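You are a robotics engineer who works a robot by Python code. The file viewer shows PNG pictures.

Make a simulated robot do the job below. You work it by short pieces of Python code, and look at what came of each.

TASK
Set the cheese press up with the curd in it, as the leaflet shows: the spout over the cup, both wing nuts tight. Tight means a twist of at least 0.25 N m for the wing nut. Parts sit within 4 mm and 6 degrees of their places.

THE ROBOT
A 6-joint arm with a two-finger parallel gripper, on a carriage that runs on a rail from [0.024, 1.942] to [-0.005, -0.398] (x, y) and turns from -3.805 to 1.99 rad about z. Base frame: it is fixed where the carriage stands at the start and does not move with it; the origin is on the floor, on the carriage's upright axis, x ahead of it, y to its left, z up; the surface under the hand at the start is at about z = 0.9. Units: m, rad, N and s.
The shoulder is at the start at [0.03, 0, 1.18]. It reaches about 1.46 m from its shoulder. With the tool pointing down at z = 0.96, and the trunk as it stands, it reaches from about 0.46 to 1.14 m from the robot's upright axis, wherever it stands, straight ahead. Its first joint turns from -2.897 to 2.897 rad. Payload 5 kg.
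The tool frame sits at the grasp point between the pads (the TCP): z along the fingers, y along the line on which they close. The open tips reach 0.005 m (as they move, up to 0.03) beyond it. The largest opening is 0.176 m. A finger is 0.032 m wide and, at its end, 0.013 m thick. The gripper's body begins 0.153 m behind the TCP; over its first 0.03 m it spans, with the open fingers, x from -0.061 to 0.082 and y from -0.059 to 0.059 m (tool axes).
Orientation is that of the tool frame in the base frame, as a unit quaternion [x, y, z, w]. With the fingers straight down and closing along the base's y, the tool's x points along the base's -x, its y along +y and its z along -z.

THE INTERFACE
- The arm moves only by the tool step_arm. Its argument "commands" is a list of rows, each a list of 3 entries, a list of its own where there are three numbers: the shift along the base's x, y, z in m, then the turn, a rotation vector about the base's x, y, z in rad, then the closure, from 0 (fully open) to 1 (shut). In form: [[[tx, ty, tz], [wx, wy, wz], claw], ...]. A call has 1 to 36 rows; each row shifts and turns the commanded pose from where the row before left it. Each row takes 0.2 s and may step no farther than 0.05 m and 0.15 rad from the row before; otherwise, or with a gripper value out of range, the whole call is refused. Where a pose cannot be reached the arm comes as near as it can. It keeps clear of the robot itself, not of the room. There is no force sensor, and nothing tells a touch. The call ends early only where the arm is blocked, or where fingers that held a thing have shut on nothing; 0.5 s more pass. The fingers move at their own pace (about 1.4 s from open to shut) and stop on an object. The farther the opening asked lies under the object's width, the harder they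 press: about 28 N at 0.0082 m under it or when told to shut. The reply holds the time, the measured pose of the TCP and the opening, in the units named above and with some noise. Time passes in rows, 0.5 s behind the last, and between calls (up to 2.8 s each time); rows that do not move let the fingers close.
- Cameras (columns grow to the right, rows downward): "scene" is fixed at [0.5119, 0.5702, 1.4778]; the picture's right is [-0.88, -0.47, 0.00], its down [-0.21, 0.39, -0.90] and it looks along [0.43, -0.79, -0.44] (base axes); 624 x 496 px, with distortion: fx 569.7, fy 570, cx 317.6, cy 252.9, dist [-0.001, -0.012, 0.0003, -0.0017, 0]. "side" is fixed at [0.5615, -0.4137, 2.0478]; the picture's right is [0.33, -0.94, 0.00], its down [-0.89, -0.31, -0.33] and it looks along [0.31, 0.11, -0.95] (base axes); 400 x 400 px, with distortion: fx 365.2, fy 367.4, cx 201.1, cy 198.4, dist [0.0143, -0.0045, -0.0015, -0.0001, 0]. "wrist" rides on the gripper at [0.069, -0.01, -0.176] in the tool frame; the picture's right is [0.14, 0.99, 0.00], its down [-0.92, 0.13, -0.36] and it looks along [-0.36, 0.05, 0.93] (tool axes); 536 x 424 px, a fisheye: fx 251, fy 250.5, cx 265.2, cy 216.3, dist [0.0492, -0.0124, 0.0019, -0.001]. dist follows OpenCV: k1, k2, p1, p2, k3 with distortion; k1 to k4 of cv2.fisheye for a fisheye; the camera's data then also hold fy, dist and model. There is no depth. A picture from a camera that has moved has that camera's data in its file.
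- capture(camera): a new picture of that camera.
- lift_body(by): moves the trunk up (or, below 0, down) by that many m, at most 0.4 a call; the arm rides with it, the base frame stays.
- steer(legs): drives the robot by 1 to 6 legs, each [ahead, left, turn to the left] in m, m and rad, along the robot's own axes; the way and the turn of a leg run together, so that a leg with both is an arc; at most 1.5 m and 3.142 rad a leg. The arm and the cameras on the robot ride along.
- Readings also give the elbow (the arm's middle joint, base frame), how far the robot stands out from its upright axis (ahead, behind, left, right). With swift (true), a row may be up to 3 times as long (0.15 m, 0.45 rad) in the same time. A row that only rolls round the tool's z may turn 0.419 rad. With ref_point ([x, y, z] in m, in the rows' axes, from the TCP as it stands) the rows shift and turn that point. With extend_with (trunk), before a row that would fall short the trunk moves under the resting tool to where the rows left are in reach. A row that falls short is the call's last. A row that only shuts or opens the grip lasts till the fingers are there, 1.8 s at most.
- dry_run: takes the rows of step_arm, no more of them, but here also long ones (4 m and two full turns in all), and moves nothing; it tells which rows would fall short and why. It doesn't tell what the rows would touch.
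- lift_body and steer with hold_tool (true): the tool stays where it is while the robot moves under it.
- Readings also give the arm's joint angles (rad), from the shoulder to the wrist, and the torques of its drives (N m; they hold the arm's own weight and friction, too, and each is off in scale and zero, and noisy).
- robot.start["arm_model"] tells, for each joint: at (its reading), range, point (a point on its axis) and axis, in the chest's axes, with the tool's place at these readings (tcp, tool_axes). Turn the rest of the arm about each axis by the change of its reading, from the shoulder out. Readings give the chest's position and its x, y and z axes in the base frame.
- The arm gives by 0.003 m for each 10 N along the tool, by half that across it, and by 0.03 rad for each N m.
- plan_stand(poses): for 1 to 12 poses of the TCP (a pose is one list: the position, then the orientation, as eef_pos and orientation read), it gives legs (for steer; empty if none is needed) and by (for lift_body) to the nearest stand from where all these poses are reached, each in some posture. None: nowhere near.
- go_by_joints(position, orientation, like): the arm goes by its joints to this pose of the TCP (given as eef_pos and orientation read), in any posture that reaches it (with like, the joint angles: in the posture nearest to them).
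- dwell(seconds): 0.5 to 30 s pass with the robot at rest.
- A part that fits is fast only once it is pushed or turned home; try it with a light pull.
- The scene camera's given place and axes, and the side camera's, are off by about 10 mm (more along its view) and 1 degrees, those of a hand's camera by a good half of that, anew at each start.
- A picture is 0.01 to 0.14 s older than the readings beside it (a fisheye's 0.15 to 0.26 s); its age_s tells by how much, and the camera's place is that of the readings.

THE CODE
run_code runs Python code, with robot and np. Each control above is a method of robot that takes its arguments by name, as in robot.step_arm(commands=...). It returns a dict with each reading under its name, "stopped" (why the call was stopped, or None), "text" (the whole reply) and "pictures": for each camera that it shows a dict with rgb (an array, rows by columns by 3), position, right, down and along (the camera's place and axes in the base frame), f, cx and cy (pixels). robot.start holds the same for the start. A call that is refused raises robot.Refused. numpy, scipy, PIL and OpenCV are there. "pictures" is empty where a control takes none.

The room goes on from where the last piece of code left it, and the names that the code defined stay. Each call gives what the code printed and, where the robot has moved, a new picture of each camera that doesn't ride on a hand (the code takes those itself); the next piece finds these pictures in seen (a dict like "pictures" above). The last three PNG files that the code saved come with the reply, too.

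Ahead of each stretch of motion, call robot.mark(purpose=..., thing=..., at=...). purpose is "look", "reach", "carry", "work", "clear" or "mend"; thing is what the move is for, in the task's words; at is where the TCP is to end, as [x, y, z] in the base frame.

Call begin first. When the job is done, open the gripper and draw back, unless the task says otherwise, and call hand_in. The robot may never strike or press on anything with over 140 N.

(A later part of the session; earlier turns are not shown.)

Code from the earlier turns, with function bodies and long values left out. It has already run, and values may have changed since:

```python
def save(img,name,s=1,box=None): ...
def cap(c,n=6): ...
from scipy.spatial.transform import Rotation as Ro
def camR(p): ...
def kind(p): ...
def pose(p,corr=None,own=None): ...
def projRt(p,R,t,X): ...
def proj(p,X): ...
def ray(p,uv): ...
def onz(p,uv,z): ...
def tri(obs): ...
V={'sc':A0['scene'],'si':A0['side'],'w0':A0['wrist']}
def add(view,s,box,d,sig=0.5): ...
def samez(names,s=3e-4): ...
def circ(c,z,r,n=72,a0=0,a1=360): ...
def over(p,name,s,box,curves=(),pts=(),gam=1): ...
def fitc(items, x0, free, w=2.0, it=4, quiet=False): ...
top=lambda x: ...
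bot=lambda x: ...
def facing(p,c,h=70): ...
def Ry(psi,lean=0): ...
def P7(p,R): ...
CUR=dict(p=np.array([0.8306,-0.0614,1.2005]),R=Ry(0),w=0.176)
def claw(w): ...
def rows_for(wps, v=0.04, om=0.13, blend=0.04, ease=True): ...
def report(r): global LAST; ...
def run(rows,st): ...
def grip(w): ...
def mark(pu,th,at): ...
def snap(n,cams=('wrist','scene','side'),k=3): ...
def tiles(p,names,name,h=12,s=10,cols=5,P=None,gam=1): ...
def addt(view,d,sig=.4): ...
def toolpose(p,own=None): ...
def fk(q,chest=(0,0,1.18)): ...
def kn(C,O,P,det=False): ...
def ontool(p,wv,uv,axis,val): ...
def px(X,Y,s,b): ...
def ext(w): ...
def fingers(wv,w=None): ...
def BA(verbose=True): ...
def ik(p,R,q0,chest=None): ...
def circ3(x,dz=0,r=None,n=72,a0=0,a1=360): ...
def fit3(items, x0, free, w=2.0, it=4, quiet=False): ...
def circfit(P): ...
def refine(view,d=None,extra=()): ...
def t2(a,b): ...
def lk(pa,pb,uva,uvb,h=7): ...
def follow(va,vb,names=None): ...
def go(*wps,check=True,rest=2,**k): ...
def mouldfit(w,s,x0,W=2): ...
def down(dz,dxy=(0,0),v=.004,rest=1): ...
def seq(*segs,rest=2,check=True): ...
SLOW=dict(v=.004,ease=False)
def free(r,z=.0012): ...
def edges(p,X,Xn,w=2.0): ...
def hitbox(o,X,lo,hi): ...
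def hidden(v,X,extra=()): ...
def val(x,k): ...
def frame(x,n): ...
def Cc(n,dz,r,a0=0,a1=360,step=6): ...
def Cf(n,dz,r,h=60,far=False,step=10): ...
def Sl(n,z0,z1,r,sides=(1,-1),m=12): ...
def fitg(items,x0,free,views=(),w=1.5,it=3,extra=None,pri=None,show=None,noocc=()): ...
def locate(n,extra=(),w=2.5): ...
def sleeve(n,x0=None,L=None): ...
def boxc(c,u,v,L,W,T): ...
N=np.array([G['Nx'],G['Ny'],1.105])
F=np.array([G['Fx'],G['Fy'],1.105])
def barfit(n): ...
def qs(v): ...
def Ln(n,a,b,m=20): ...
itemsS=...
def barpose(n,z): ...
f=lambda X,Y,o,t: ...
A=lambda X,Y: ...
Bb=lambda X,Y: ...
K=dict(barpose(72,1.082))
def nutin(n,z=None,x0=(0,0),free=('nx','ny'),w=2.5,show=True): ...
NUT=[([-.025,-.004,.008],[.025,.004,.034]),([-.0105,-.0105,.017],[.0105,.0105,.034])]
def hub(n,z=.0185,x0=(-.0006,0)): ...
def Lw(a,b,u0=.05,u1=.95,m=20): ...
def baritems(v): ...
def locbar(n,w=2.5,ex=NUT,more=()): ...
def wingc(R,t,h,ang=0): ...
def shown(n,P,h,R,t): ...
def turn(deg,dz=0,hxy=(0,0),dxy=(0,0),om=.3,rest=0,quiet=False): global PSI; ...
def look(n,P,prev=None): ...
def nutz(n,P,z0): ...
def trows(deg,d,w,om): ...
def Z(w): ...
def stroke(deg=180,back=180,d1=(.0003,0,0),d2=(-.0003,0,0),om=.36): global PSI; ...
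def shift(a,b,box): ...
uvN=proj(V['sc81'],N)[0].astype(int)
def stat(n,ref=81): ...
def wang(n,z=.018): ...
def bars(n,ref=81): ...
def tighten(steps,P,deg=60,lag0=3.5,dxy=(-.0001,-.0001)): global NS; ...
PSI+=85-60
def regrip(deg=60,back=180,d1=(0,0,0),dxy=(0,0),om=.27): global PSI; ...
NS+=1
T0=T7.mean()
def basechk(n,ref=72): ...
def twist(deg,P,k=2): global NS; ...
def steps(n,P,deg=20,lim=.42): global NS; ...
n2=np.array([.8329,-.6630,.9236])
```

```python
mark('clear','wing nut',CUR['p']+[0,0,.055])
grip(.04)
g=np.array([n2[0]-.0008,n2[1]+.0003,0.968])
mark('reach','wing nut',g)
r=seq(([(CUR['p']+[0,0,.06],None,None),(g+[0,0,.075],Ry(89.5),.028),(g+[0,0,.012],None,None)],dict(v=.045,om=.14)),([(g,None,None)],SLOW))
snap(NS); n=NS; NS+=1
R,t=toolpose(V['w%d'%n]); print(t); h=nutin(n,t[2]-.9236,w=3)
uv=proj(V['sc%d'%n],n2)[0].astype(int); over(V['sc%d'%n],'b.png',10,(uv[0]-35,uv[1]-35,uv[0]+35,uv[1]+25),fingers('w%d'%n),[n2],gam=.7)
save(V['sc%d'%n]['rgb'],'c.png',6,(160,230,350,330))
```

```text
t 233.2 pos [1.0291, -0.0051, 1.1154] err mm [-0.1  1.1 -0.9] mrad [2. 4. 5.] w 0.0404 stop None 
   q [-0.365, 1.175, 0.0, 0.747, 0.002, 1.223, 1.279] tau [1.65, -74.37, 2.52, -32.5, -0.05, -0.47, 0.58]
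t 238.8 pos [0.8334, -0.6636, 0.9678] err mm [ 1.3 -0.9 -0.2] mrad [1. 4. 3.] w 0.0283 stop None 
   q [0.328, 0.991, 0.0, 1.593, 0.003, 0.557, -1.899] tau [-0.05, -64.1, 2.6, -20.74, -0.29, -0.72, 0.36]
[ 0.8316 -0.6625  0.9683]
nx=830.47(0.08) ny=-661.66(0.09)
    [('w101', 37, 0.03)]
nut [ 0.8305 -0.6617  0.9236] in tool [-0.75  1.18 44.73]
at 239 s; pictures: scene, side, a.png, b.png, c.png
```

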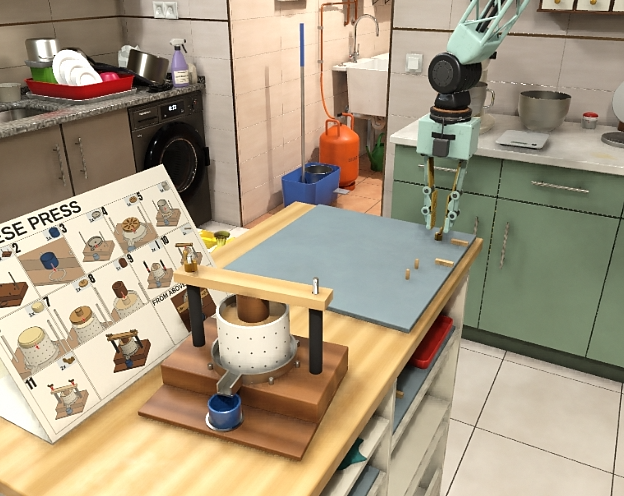

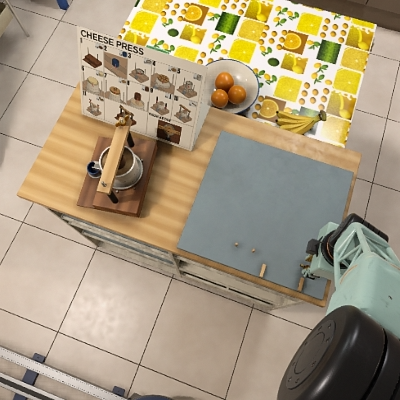

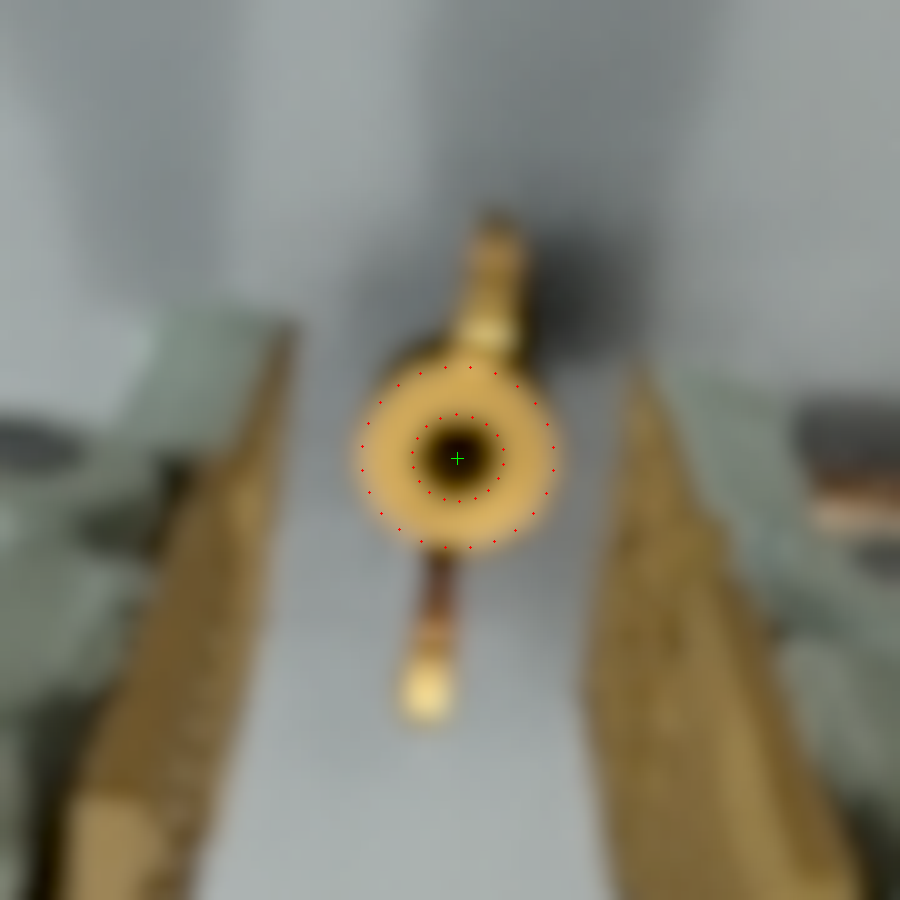

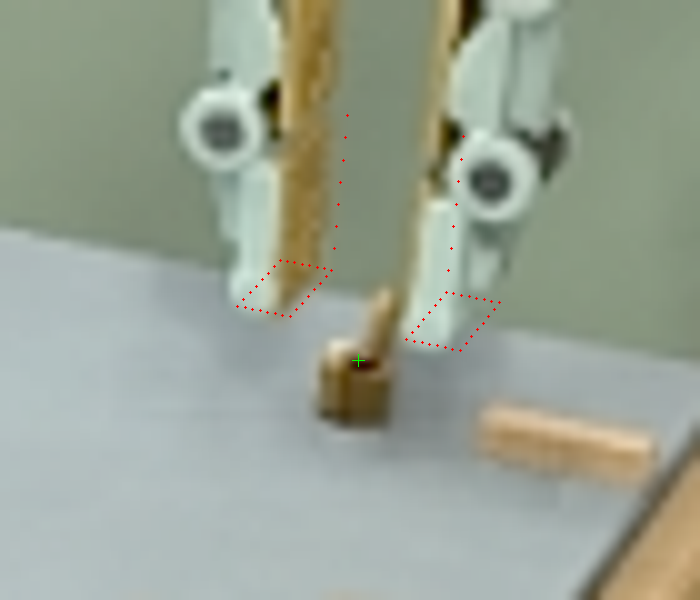

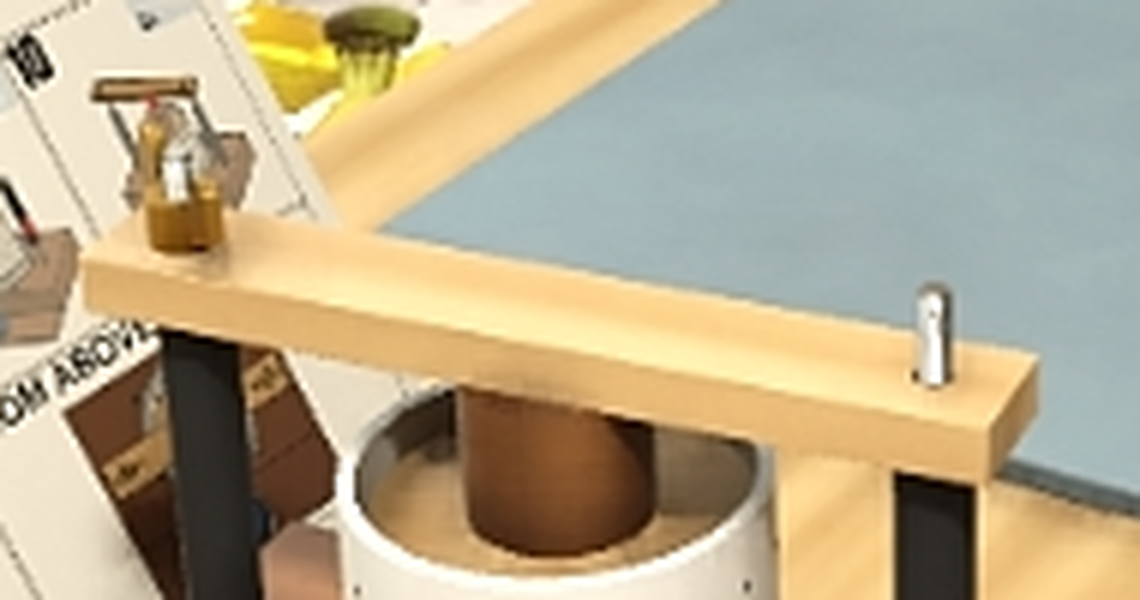

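```python
d=CUR['R'].apply([-.0006,.0009,0]); g=CUR['p']+d; g[2]=.9438
mark('reach','wing nut',g)
r=go((g+[0,0,.012],None,None),(g,None,None),v=.006,ease=False,blend=0,rest=2,check=False)
snap(NS); n=NS; NS+=1
R,t=toolpose(V['w%d'%n]); print(t); h=nutin(n,.0195)
if abs(h[0])<.001 and abs(h[1])<.0015:
    r=run(Z(.023)+Z(.006),[(CUR['p'],CUR['R'],.006)]*2)
    snap(NS); n=NS; NS+=1
    R,t=toolpose(V['w%d'%n]); print(t); h=nutin(n,.0195)
uv=proj(V['sc%d'%n],n2)[0].astype(int); over(V['sc%d'%n],'b.png',10,(uv[0]-35,uv[1]-35,uv[0]+35,uv[1]+25),fingers('w%d'%n),[n2],gam=.7)
```

```text
t 240.4 pos [0.8317, -0.6637, 0.9435] err mm [ 0.5 -1.6 -0.3] mrad [0. 3. 3.] w 0.0283 stop None 
   q [0.328, 1.019, 0.0, 1.593, 0.003, 0.531, -1.899] tau [-1.29, -63.45, 1.49, -20.77, 0.02, -0.59, 0.42]
[ 0.8309 -0.6627  0.9446]
nx=831.03(0.07) ny=-663.18(0.08)
    [('w102', 37, 0.05)]
nut [ 0.831  -0.6632  0.9251] in tool [ 0.53 -0.12 19.5 ]
t 241.4 pos [0.8319, -0.6638, 0.9433] err mm [ 0.7 -1.7 -0.5] mrad [0. 3. 3.] w 0.0179 stop None 
   q [0.328, 1.019, 0.0, 1.593, 0.003, 0.531, -1.899] tau [-0.45, -63.84, 2.93, -19.78, 0.26, -0.53, 0.38]
[ 0.8311 -0.6628  0.9443]
nx=831.26(0.08) ny=-663.10(0.08)
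    [('w103', 37, 0.08)]
nut [ 0.8313 -0.6631  0.9248] in tool [ 0.35 -0.17 19.5 ]
at 241 s; pictures: scene, side, a.png, b.png
```

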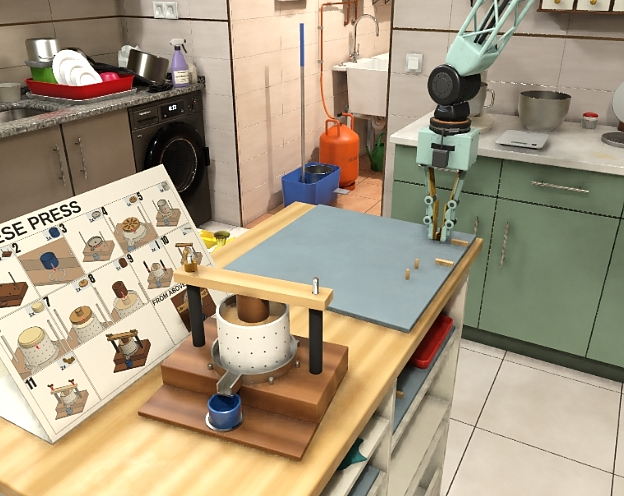

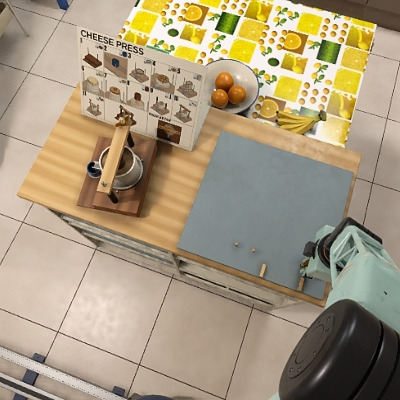

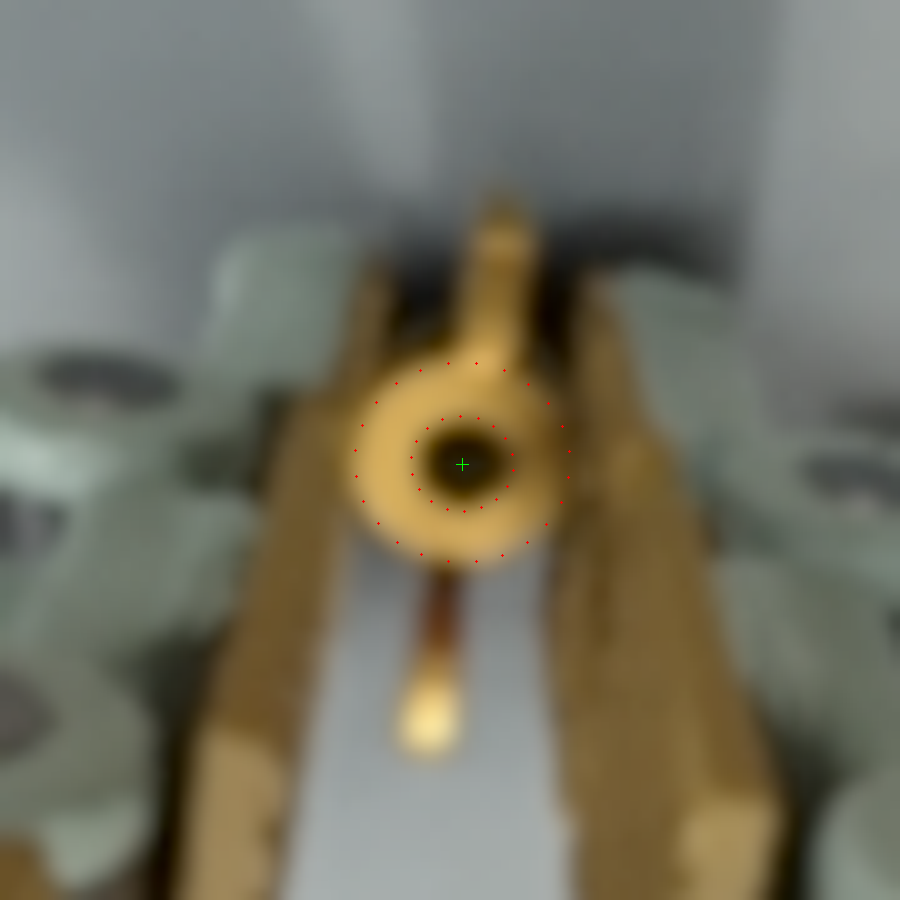

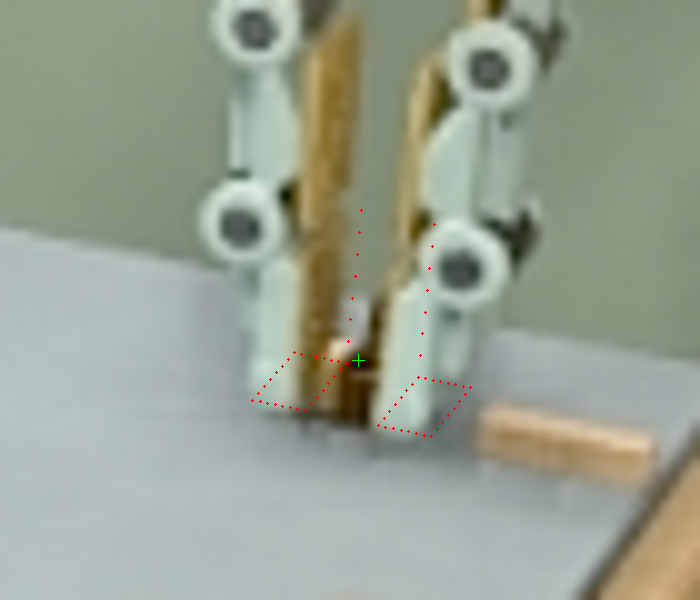

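```python
HN=np.array([.0002,-.00015,.0199]); PSI=191.
g=np.array([N[0]-.0011,N[1]+.0009,1.1425])
mark('carry','wing nut',g)
r=seq(([(CUR['p']+[0,0,.12],None,None),(g+[0,0,.055],Ry(PSI),None),(g+[0,0,.018],None,None)],dict(v=.044,om=.14)),([(g,None,None)],SLOW))
snap(NS,k=5); n=NS; NS+=1; print(n)
# bar's new pose, from the last view beside the far post and the fixed cameras
V['w100']['own']=np.zeros(6)
it=[('w100',f) for f in baritems('w100')]+[('w100',Cc('N',0,'pr',step=20)),('w100',Cf('m',0,'mri',100,step=5)),('w100',Cf('m',0,'mr',110,True,step=5))]
itS=[('sc101',f) for f in itemsS[:8]]+[('si101',f) for f in baritems('si101')]
def vis(fn,v):
    def f(x,o):
        X,Xn=fn(x,o); X0=fn(K,pose(V[v])[1])[0]; Rk=Ro.from_euler('z',7.585,degrees=True).as_matrix(); c=np.array([K['kx'],K['ky'],K['kz']])
        if not hasattr(f,'m'): f.m=~hitbox((pose(V[v])[1]-c)@Rk,(X0-c)@Rk,[-.124,-.022,-.018],[.124,.022,.002])
        return X[f.m],Xn[f.m]
    return f
def rimit(v): return [vis(Cc('m',0,'mri',step=5),v),vis(Cc('m',0,'mr',step=5),v)]
it=[('w100',f) for f in baritems('w100')+rimit('w100')+[Cc('N',0,'pr',step=20)]]
K2=fitg(it+itS,dict(K,kx=K['kx']+.0012,kz=1.0823),['kx','ky','krz','kz'],['w100'],w=2,it=4,extra={'w100':NUT})
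over(V['w100'],'c.png',3,(100,20,380,260),[f(K2,pose(V['w100'])[1])[0] for v,f in it],[N,F])
save(V['w%d'%n]['rgb'],'a.png',2)
```

```text
t 246.9 pos [0.8332, -0.0342, 1.1418] err mm [ 2.5 -1.5 -0.7] mrad [ 2.  2. -2.] w 0.0179 stop None 
   q [-0.414, 0.826, 0.0, 1.501, 0.003, 0.817, -2.925] tau [-1.92, -61.42, 1.56, -26.37, 0.07, -0.74, 0.14]
104
kx=931.68(0.14) ky=-20.89(0.08) krz=2.32(0.84) kz=1082.10(0.08)
    [('w100', 37, 0.1), ('w100', 2, 0.24), ('w100', 12, 0.24), ('w100', 31, 0.24), ('w100', 2, 0.53), ('w100', 12, 0.11), ('w100', 12, 0.17), ('w100', 40, 0.1), ('w100', 44, 0.1), ('w100', 19, 0.2), ('sc101', 20, 0.1), ('sc101', 20, 0.22), ('sc101', 19, 0.45), ('sc101', 20, 0.21), ('sc101', 19, 0.1), ('sc101', 16, 0.34), ('sc101', 8, 0.14), ('sc101', 7, 0.29), ('si101', 36, 0.1), ('si101', 9, 0.3), ('si101', 12, 0.05), ('si101', 11, 0.35), ('si101', 14, 0.18), ('si101', 11, 0.2), ('si101', 2, 0.28), ('si101', 4, 0.08)]
at 247 s; pictures: scene, side, c.png, a.png
```

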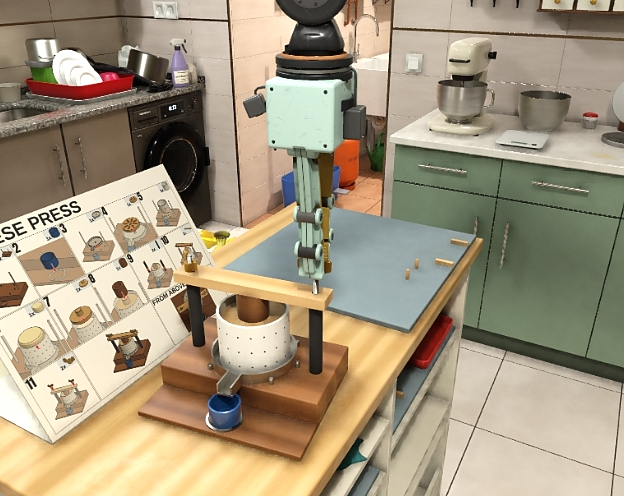

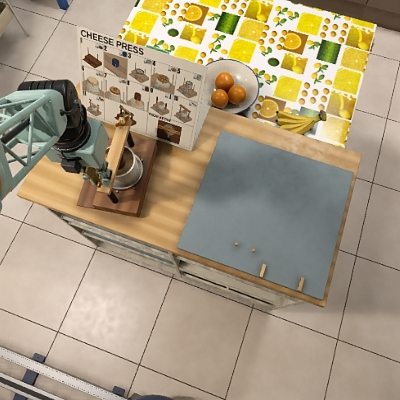

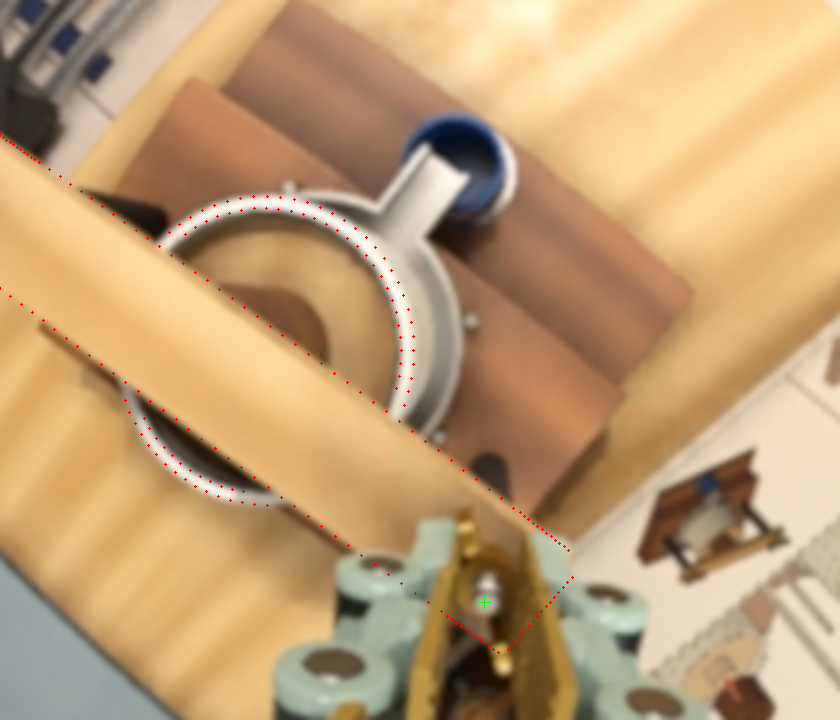

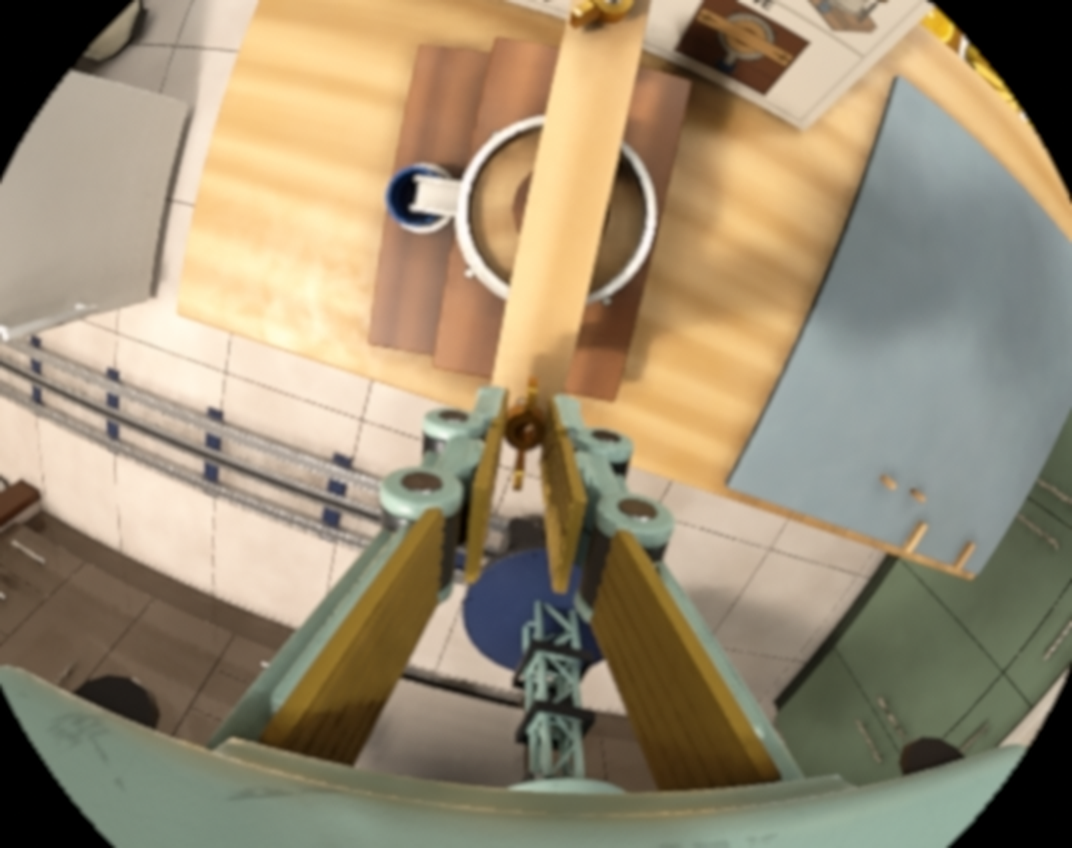

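```python
K=dict(K2)
def loc2(n):
    v='w%d'%n; V[v]['own']=np.zeros(6); b=baritems(v)
    it=[b[0],b[4]]+rimit(v)
    fitg([(v,f) for f in it],K,[],[v],w=2.5,it=4,extra={v:NUT}); R,t=toolpose(V[v]); print('tool',t,'-cmd',((t-V[v]['cmd']['p'])*1e3).round(2),'own',V[v]['own'])
    print('nut bottom - N',((t+R@(HN+[0,0,.0128])-N)*1e3).round(2)); return R,t
R,t=loc2(104); print(hub(104,HN[2],HN[:2]))
shown(104,N,HN,R,t)
uv=uvN; over(V['sc104'],'b.png',12,(uv[0]-35,uv[1]-40,uv[0]+35,uv[1]+25),fingers('w104')+wingc(R,t,HN),[N],gam=.8)
print(shift('sc72','sc101',(310,274,323,286)))
```

```text
[('w104', 34, 0.1), ('w104', 38, 0.15), ('w104', 46, 0.1), ('w104', 37, 0.1)]
tool [ 0.8342 -0.0344  1.1444] -cmd [ 3.58 -1.67  1.91] own [ 0.0018  0.0006 -0.0001  0.0005 -0.0005  0.0002]
nut bottom - N [ 2.54 -0.56  6.71]
nx=834.53(0.09) ny=-34.25(0.10)
    [('w104', 42, 0.2)]
[ 0.0004 -0.0001  0.0199]
[-0.2237 -0.2654]
at 247 s; pictures: a.png, b.png
```

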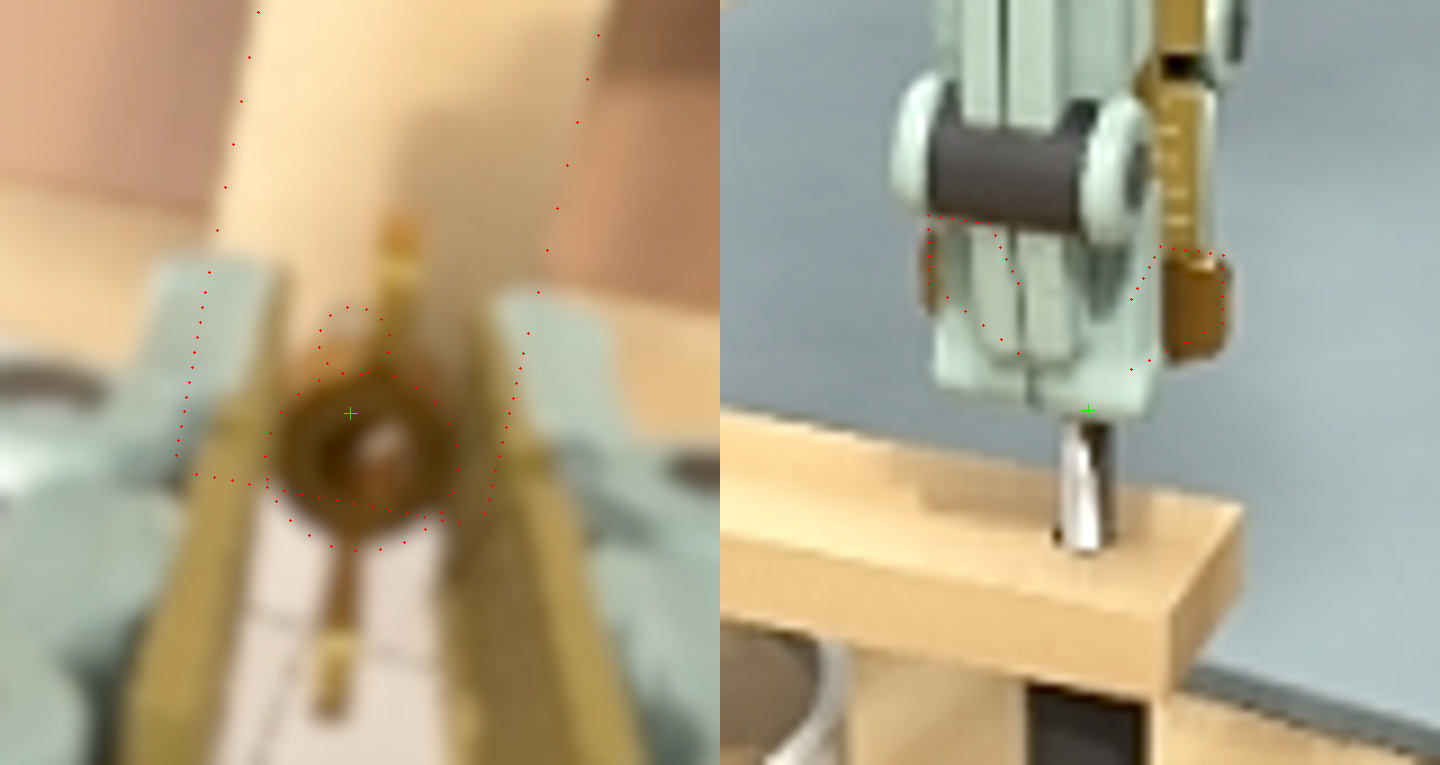

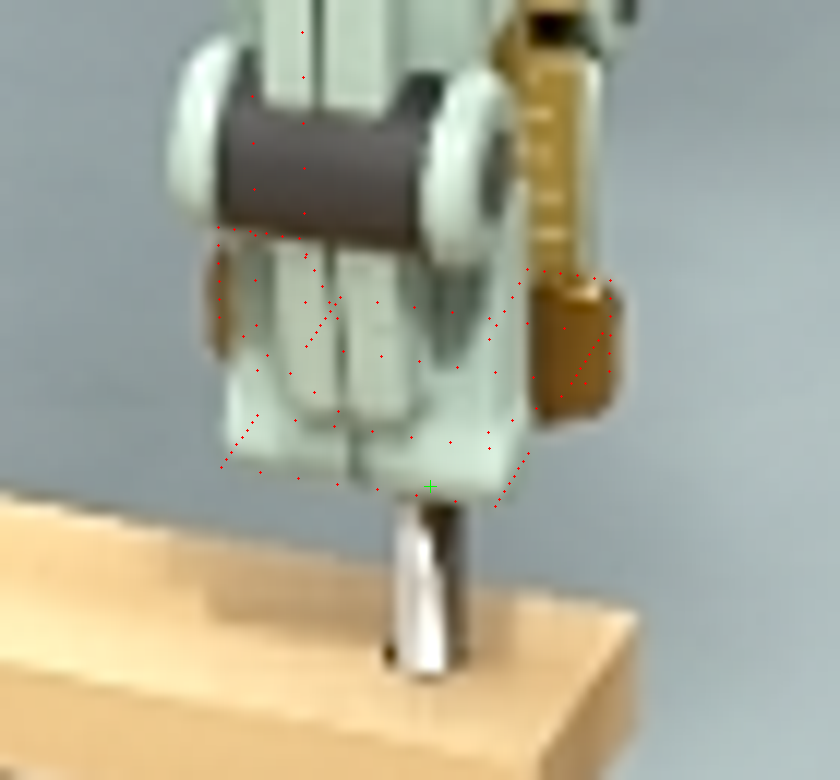

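```python
mark('carry','wing nut',[N[0],N[1],1.139])
r=down(.004,(-.0019,.0003),v=.002,rest=2)
snap(NS,k=5); n=NS; NS+=1
R,t=loc2(n); shown(n,N,HN,R,t)
```

```text
t 248.1 pos [0.83, -0.0344, 1.1397] err mm [ 1.2 -2.   1.2] mrad [ 2.  2. -2.] w 0.0179 stop None 
   q [-0.414, 0.826, 0.0, 1.51, 0.003, 0.808, -2.925] tau [-1.39, -61.31, 2.41, -27.46, -0.07, -0.44, 0.23]

    [('w105', 36, 0.15), ('w105', 38, 0.1), ('w105', 46, 0.07), ('w105', 42, 0.09)]
tool [ 0.8316 -0.0353  1.1416] -cmd [ 2.79 -2.86  3.13] own [ 0.001   0.0002 -0.0008 -0.0001 -0.0003  0.0007]
nut bottom - N [-0.17 -1.39  3.93]
at 248 s; pictures: scene, side, a.png
```

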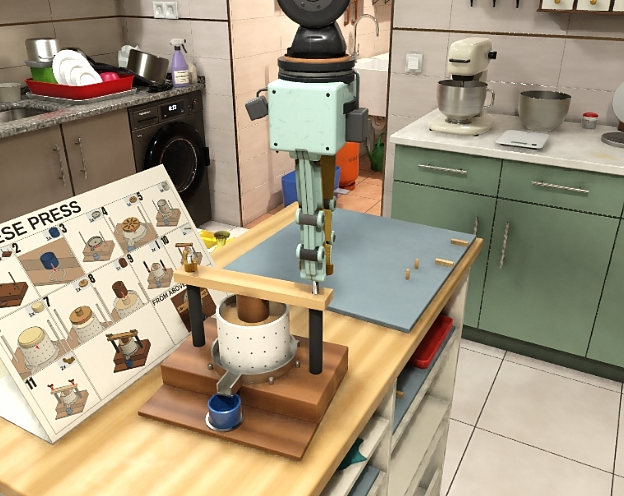

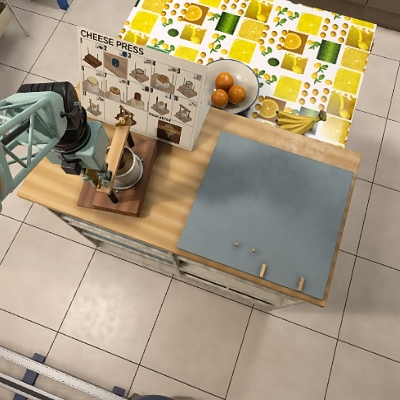

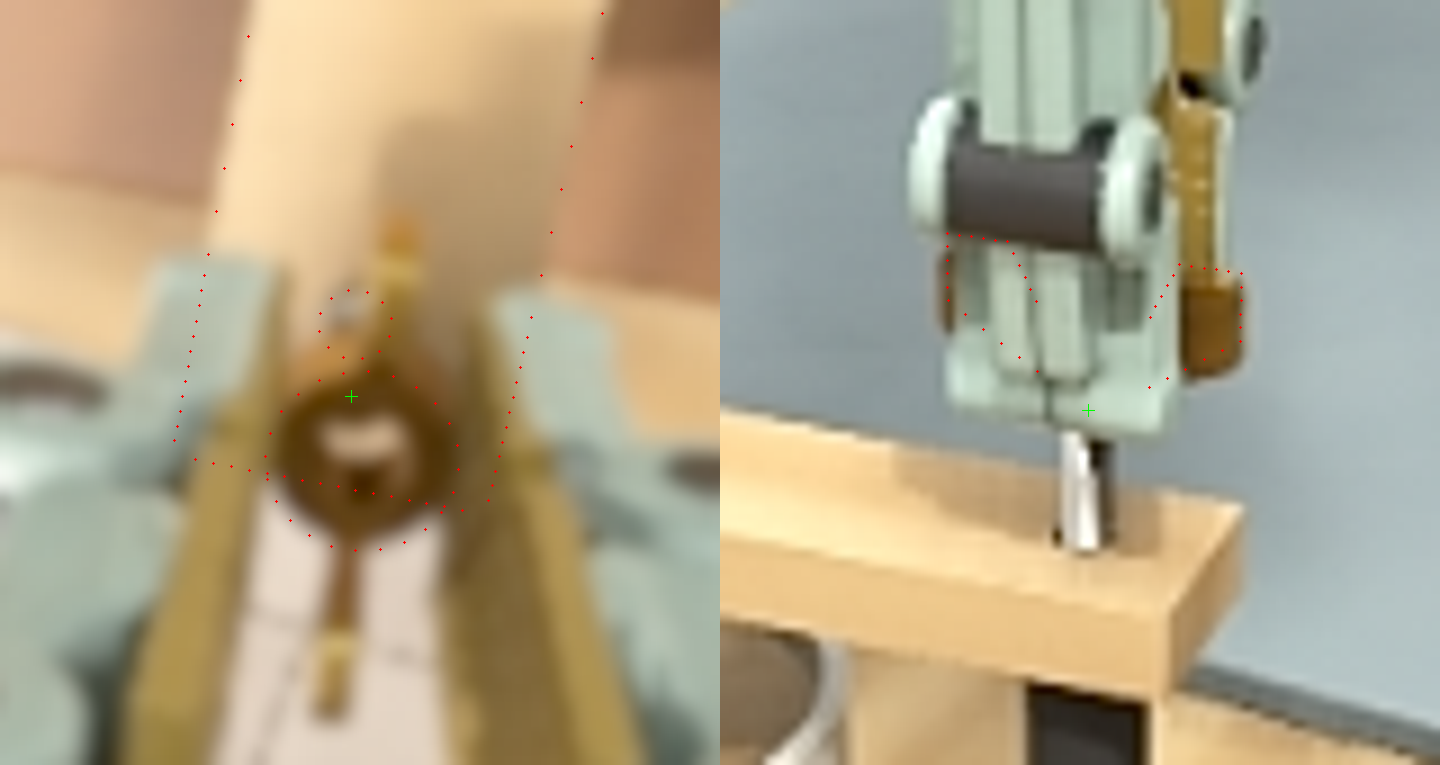

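```python
mark('carry','wing nut',[N[0],N[1],1.139])
r=down(.001,(.0005,.0007),v=.002,rest=2)
snap(NS,k=5); n=NS; NS+=1
R,t=loc2(n); shown(n,N,HN,R,t)
```

```text
t 248.8 pos [0.8302, -0.0336, 1.1387] err mm [ 0.9 -1.9  1.2] mrad [-0.  2. -2.] w 0.0179 stop None 
   q [-0.415, 0.826, 0.0, 1.511, 0.002, 0.806, -2.922] tau [-0.82, -62.74, 4.36, -25.55, -0.12, -0.42, 0.13]

    [('w106', 35, 0.15), ('w106', 38, 0.14), ('w106', 46, 0.08), ('w106', 45, 0.1)]
tool [ 0.8312 -0.0337  1.14  ] -cmd [ 1.91 -1.93  2.54] own [ 0.0016  0.0013  0.0015  0.0005 -0.0006  0.0001]
nut bottom - N [-0.52  0.17  2.34]
at 249 s; pictures: scene, side, a.png
```

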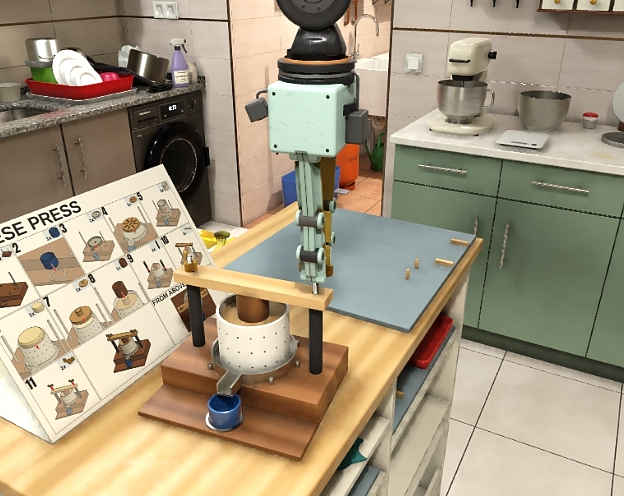

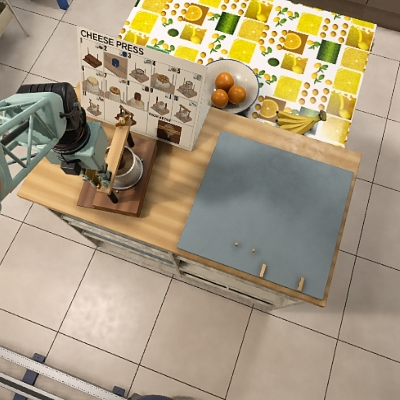

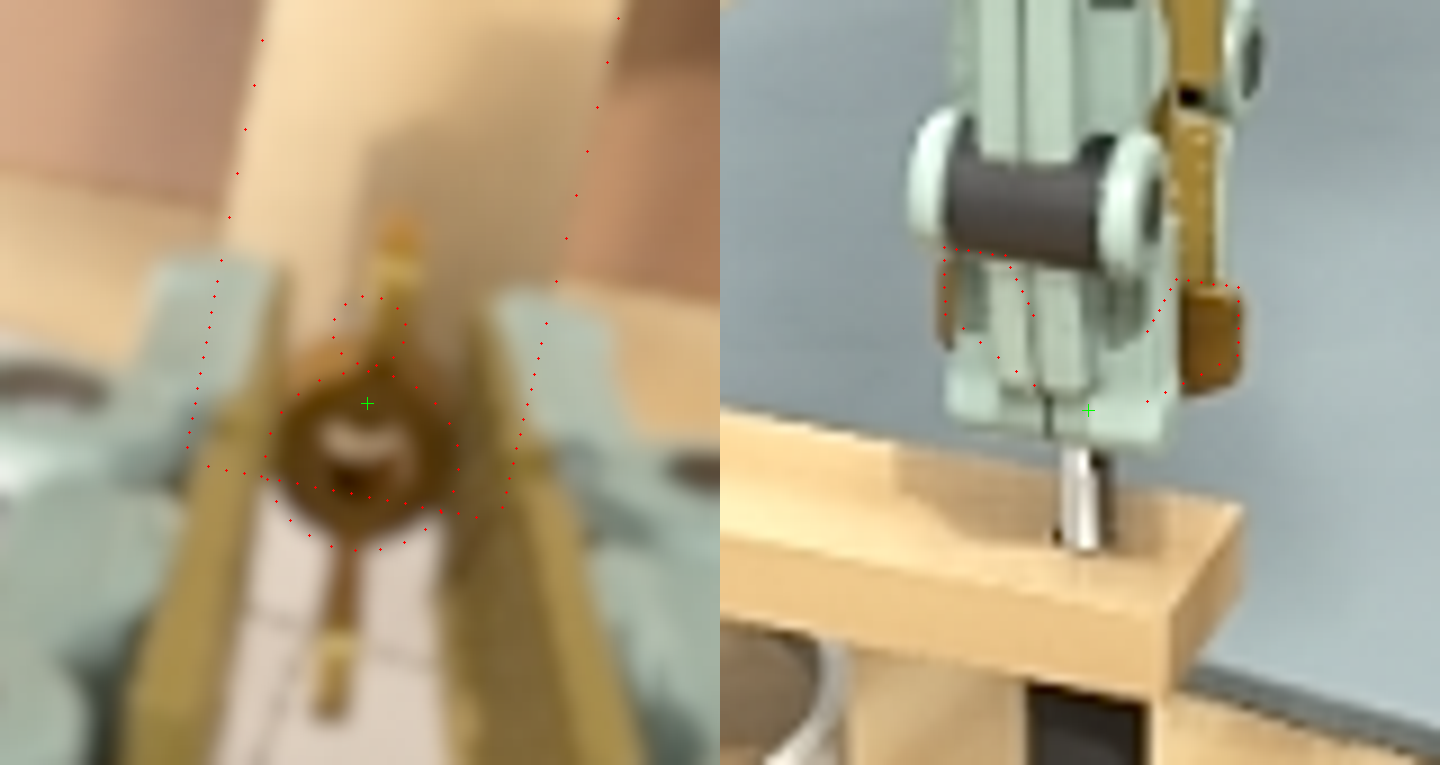

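```python
mark('carry','wing nut',[N[0],N[1],1.132])
p=CUR['p']+[.0005,-.0002,0]
r=go((p-[0,0,.0006],None,None),(p-[0,0,.006],None,None),v=.0015,ease=False,blend=0,check=False,rest=1)
snap(NS,k=4); n=NS; NS+=1
R,t=loc2(n); shown(n,N,HN,R,t)
```

```text
t 250.1 pos [0.8317, -0.0331, 1.1334] err mm [ 1.9 -1.2  1.9] mrad [-0.  2. -2.] w 0.0179 stop None 
   q [-0.415, 0.834, 0.0, 1.508, 0.002, 0.803, -2.922] tau [-2.8, -62.71, 1.53, -27.82, -0.17, -1.06, 0.23]

    [('w107', 34, 0.17), ('w107', 38, 0.09), ('w107', 46, 0.1), ('w107', 42, 0.1)]
tool [ 0.8319 -0.0334  1.1343] -cmd [ 2.14 -1.43  2.82] own [ 0.0014  0.0014 -0.0007  0.0001 -0.0004  0.0005]
nut bottom - N [ 0.21  0.48 -3.38]
at 250 s; pictures: scene, side, a.png
```

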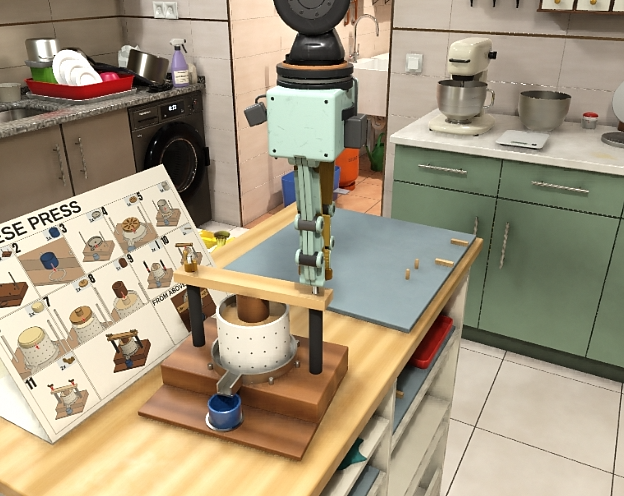

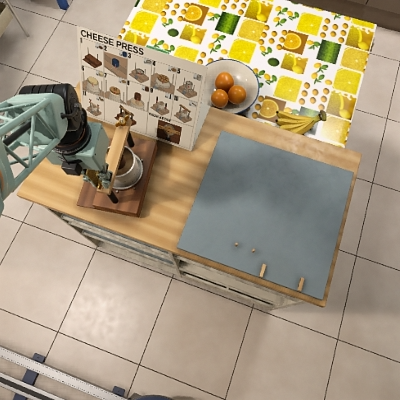

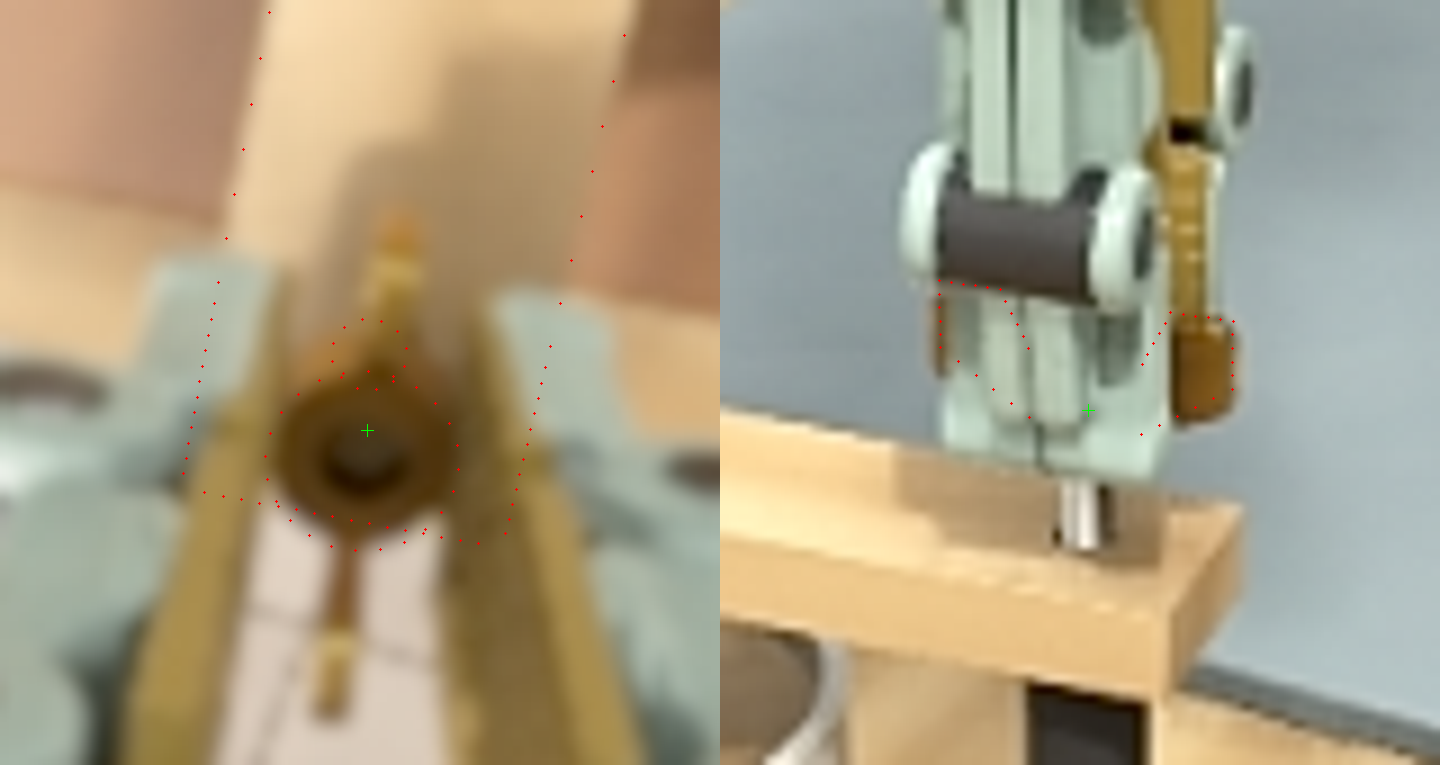

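```python
mark('carry','wing nut',[N[0],N[1],1.1195])
r=down(.0145,(-.0002,-.0002),v=.0025,rest=1)
snap(NS,k=4); n=NS; NS+=1
R,t=loc2(n); shown(n,N,HN,R,t)
```

```text
t 251.6 pos [0.8302, -0.0338, 1.1209] err mm [ 0.6 -1.7  3.9] mrad [-3.  6. -2.] w 0.0179 stop None 
   q [-0.415, 0.848, 0.0, 1.511, 0.0, 0.789, -2.922] tau [-1.85, -58.85, 1.46, -26.32, 0.47, -2.23, 0.69]

    [('w108', 33, 0.1), ('w108', 35, 0.11), ('w108', 46, 0.09), ('w108', 41, 0.09)]
tool [ 0.8321 -0.0337  1.122 ] -cmd [ 2.58 -1.54  5.  ] own [ 0.0017 -0.0001  0.0006  0.0008 -0.0004  0.0002]
nut bottom - N [  0.42   0.12 -15.7 ]
at 252 s; pictures: scene, side, a.png
```

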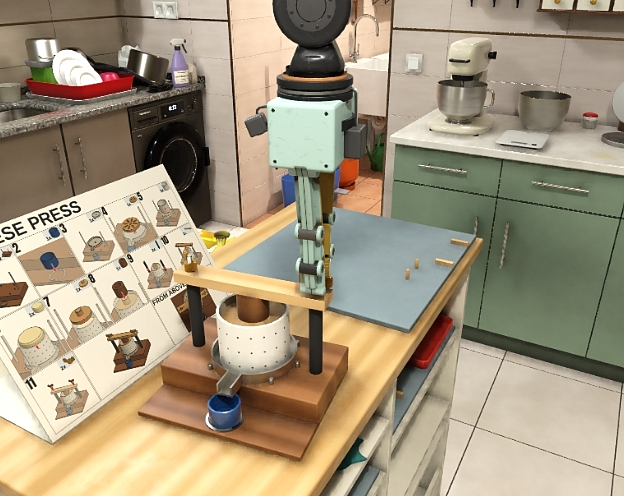

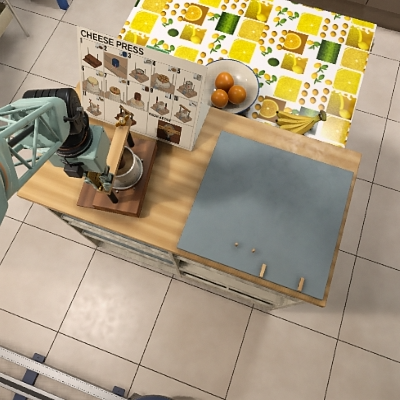

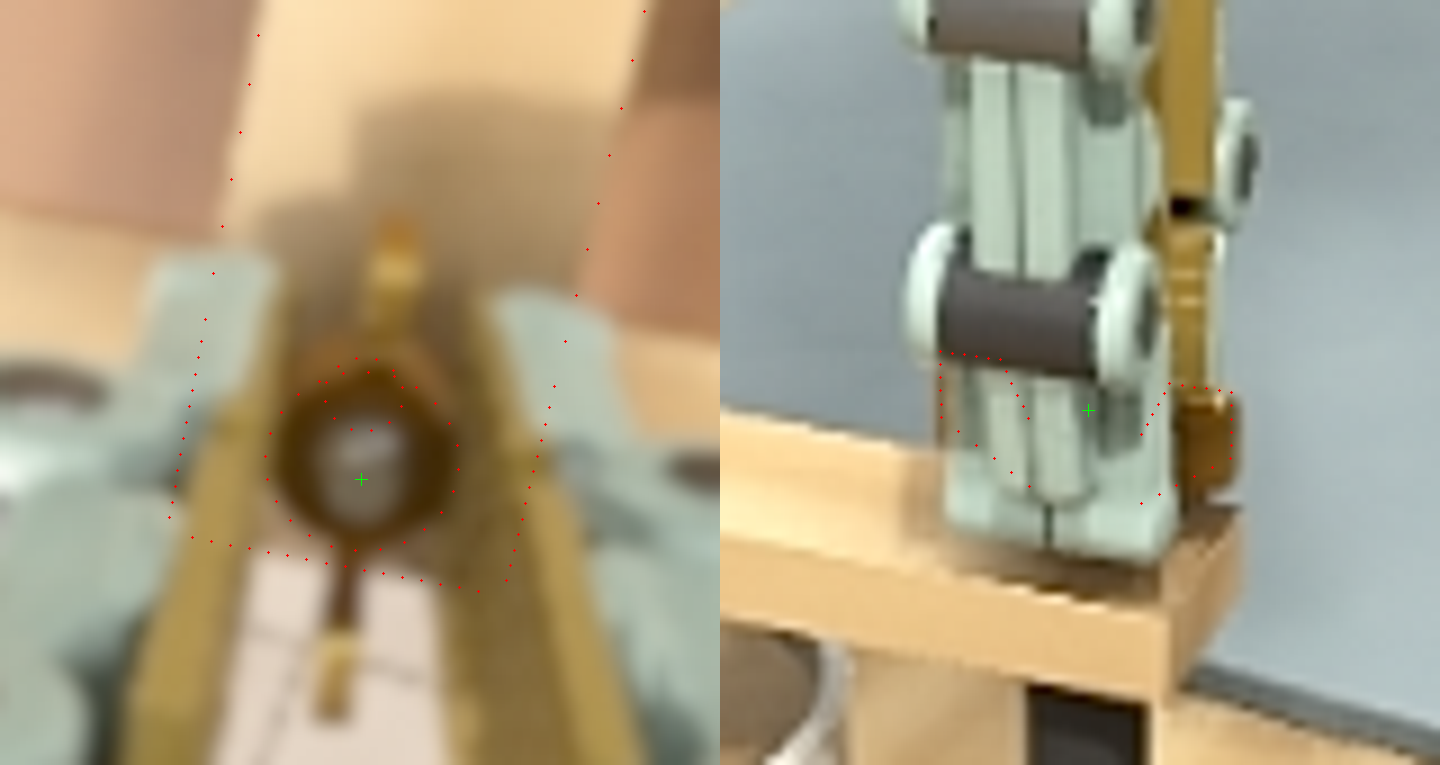

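```python
mark('work','wing nut',[N[0],N[1],1.120])
d1=np.array([-.0006,-.0004,0]); d2=np.array([0,0,-.0005])
rows=trows(35,d1,.006,.21)+trows(300,d2,.006,.36)+Z(.006)
r=robot.step_arm(commands=rows,swift=True); PSI-=335; CUR.update(p=CUR['p']+d1+d2,R=Ry(PSI)); report(r)
snap(NS,k=4); n=NS; NS+=1; print(n,PSI,wang(n,.02),hub(n,.0199)); basechk(n); look(n,N)
```

```text
t 256.1 pos [0.8311, -0.0334, 1.1191] err mm [ 2.1 -0.9  2.6] mrad [-4. -1.  0.] w 0.0179 stop None 
   q [-0.417, 0.846, 0.0, 1.518, -0.003, 0.778, 2.927] tau [-2.07, -60.02, 1.96, -24.28, -0.29, -0.34, 0.57]
nx=830.64(0.14) ny=-33.98(0.14)
    [('w109', 23, 0.24)]
109 -144.0 (np.float64(1.0), np.float64(0.22753968810401443)) [-0.0002 -0.0003  0.0199]
   base [-0.1   0.07] [-0.1  0.1] cup [-0.12  0.09]
at 256 s; pictures: scene, side, a.png
```

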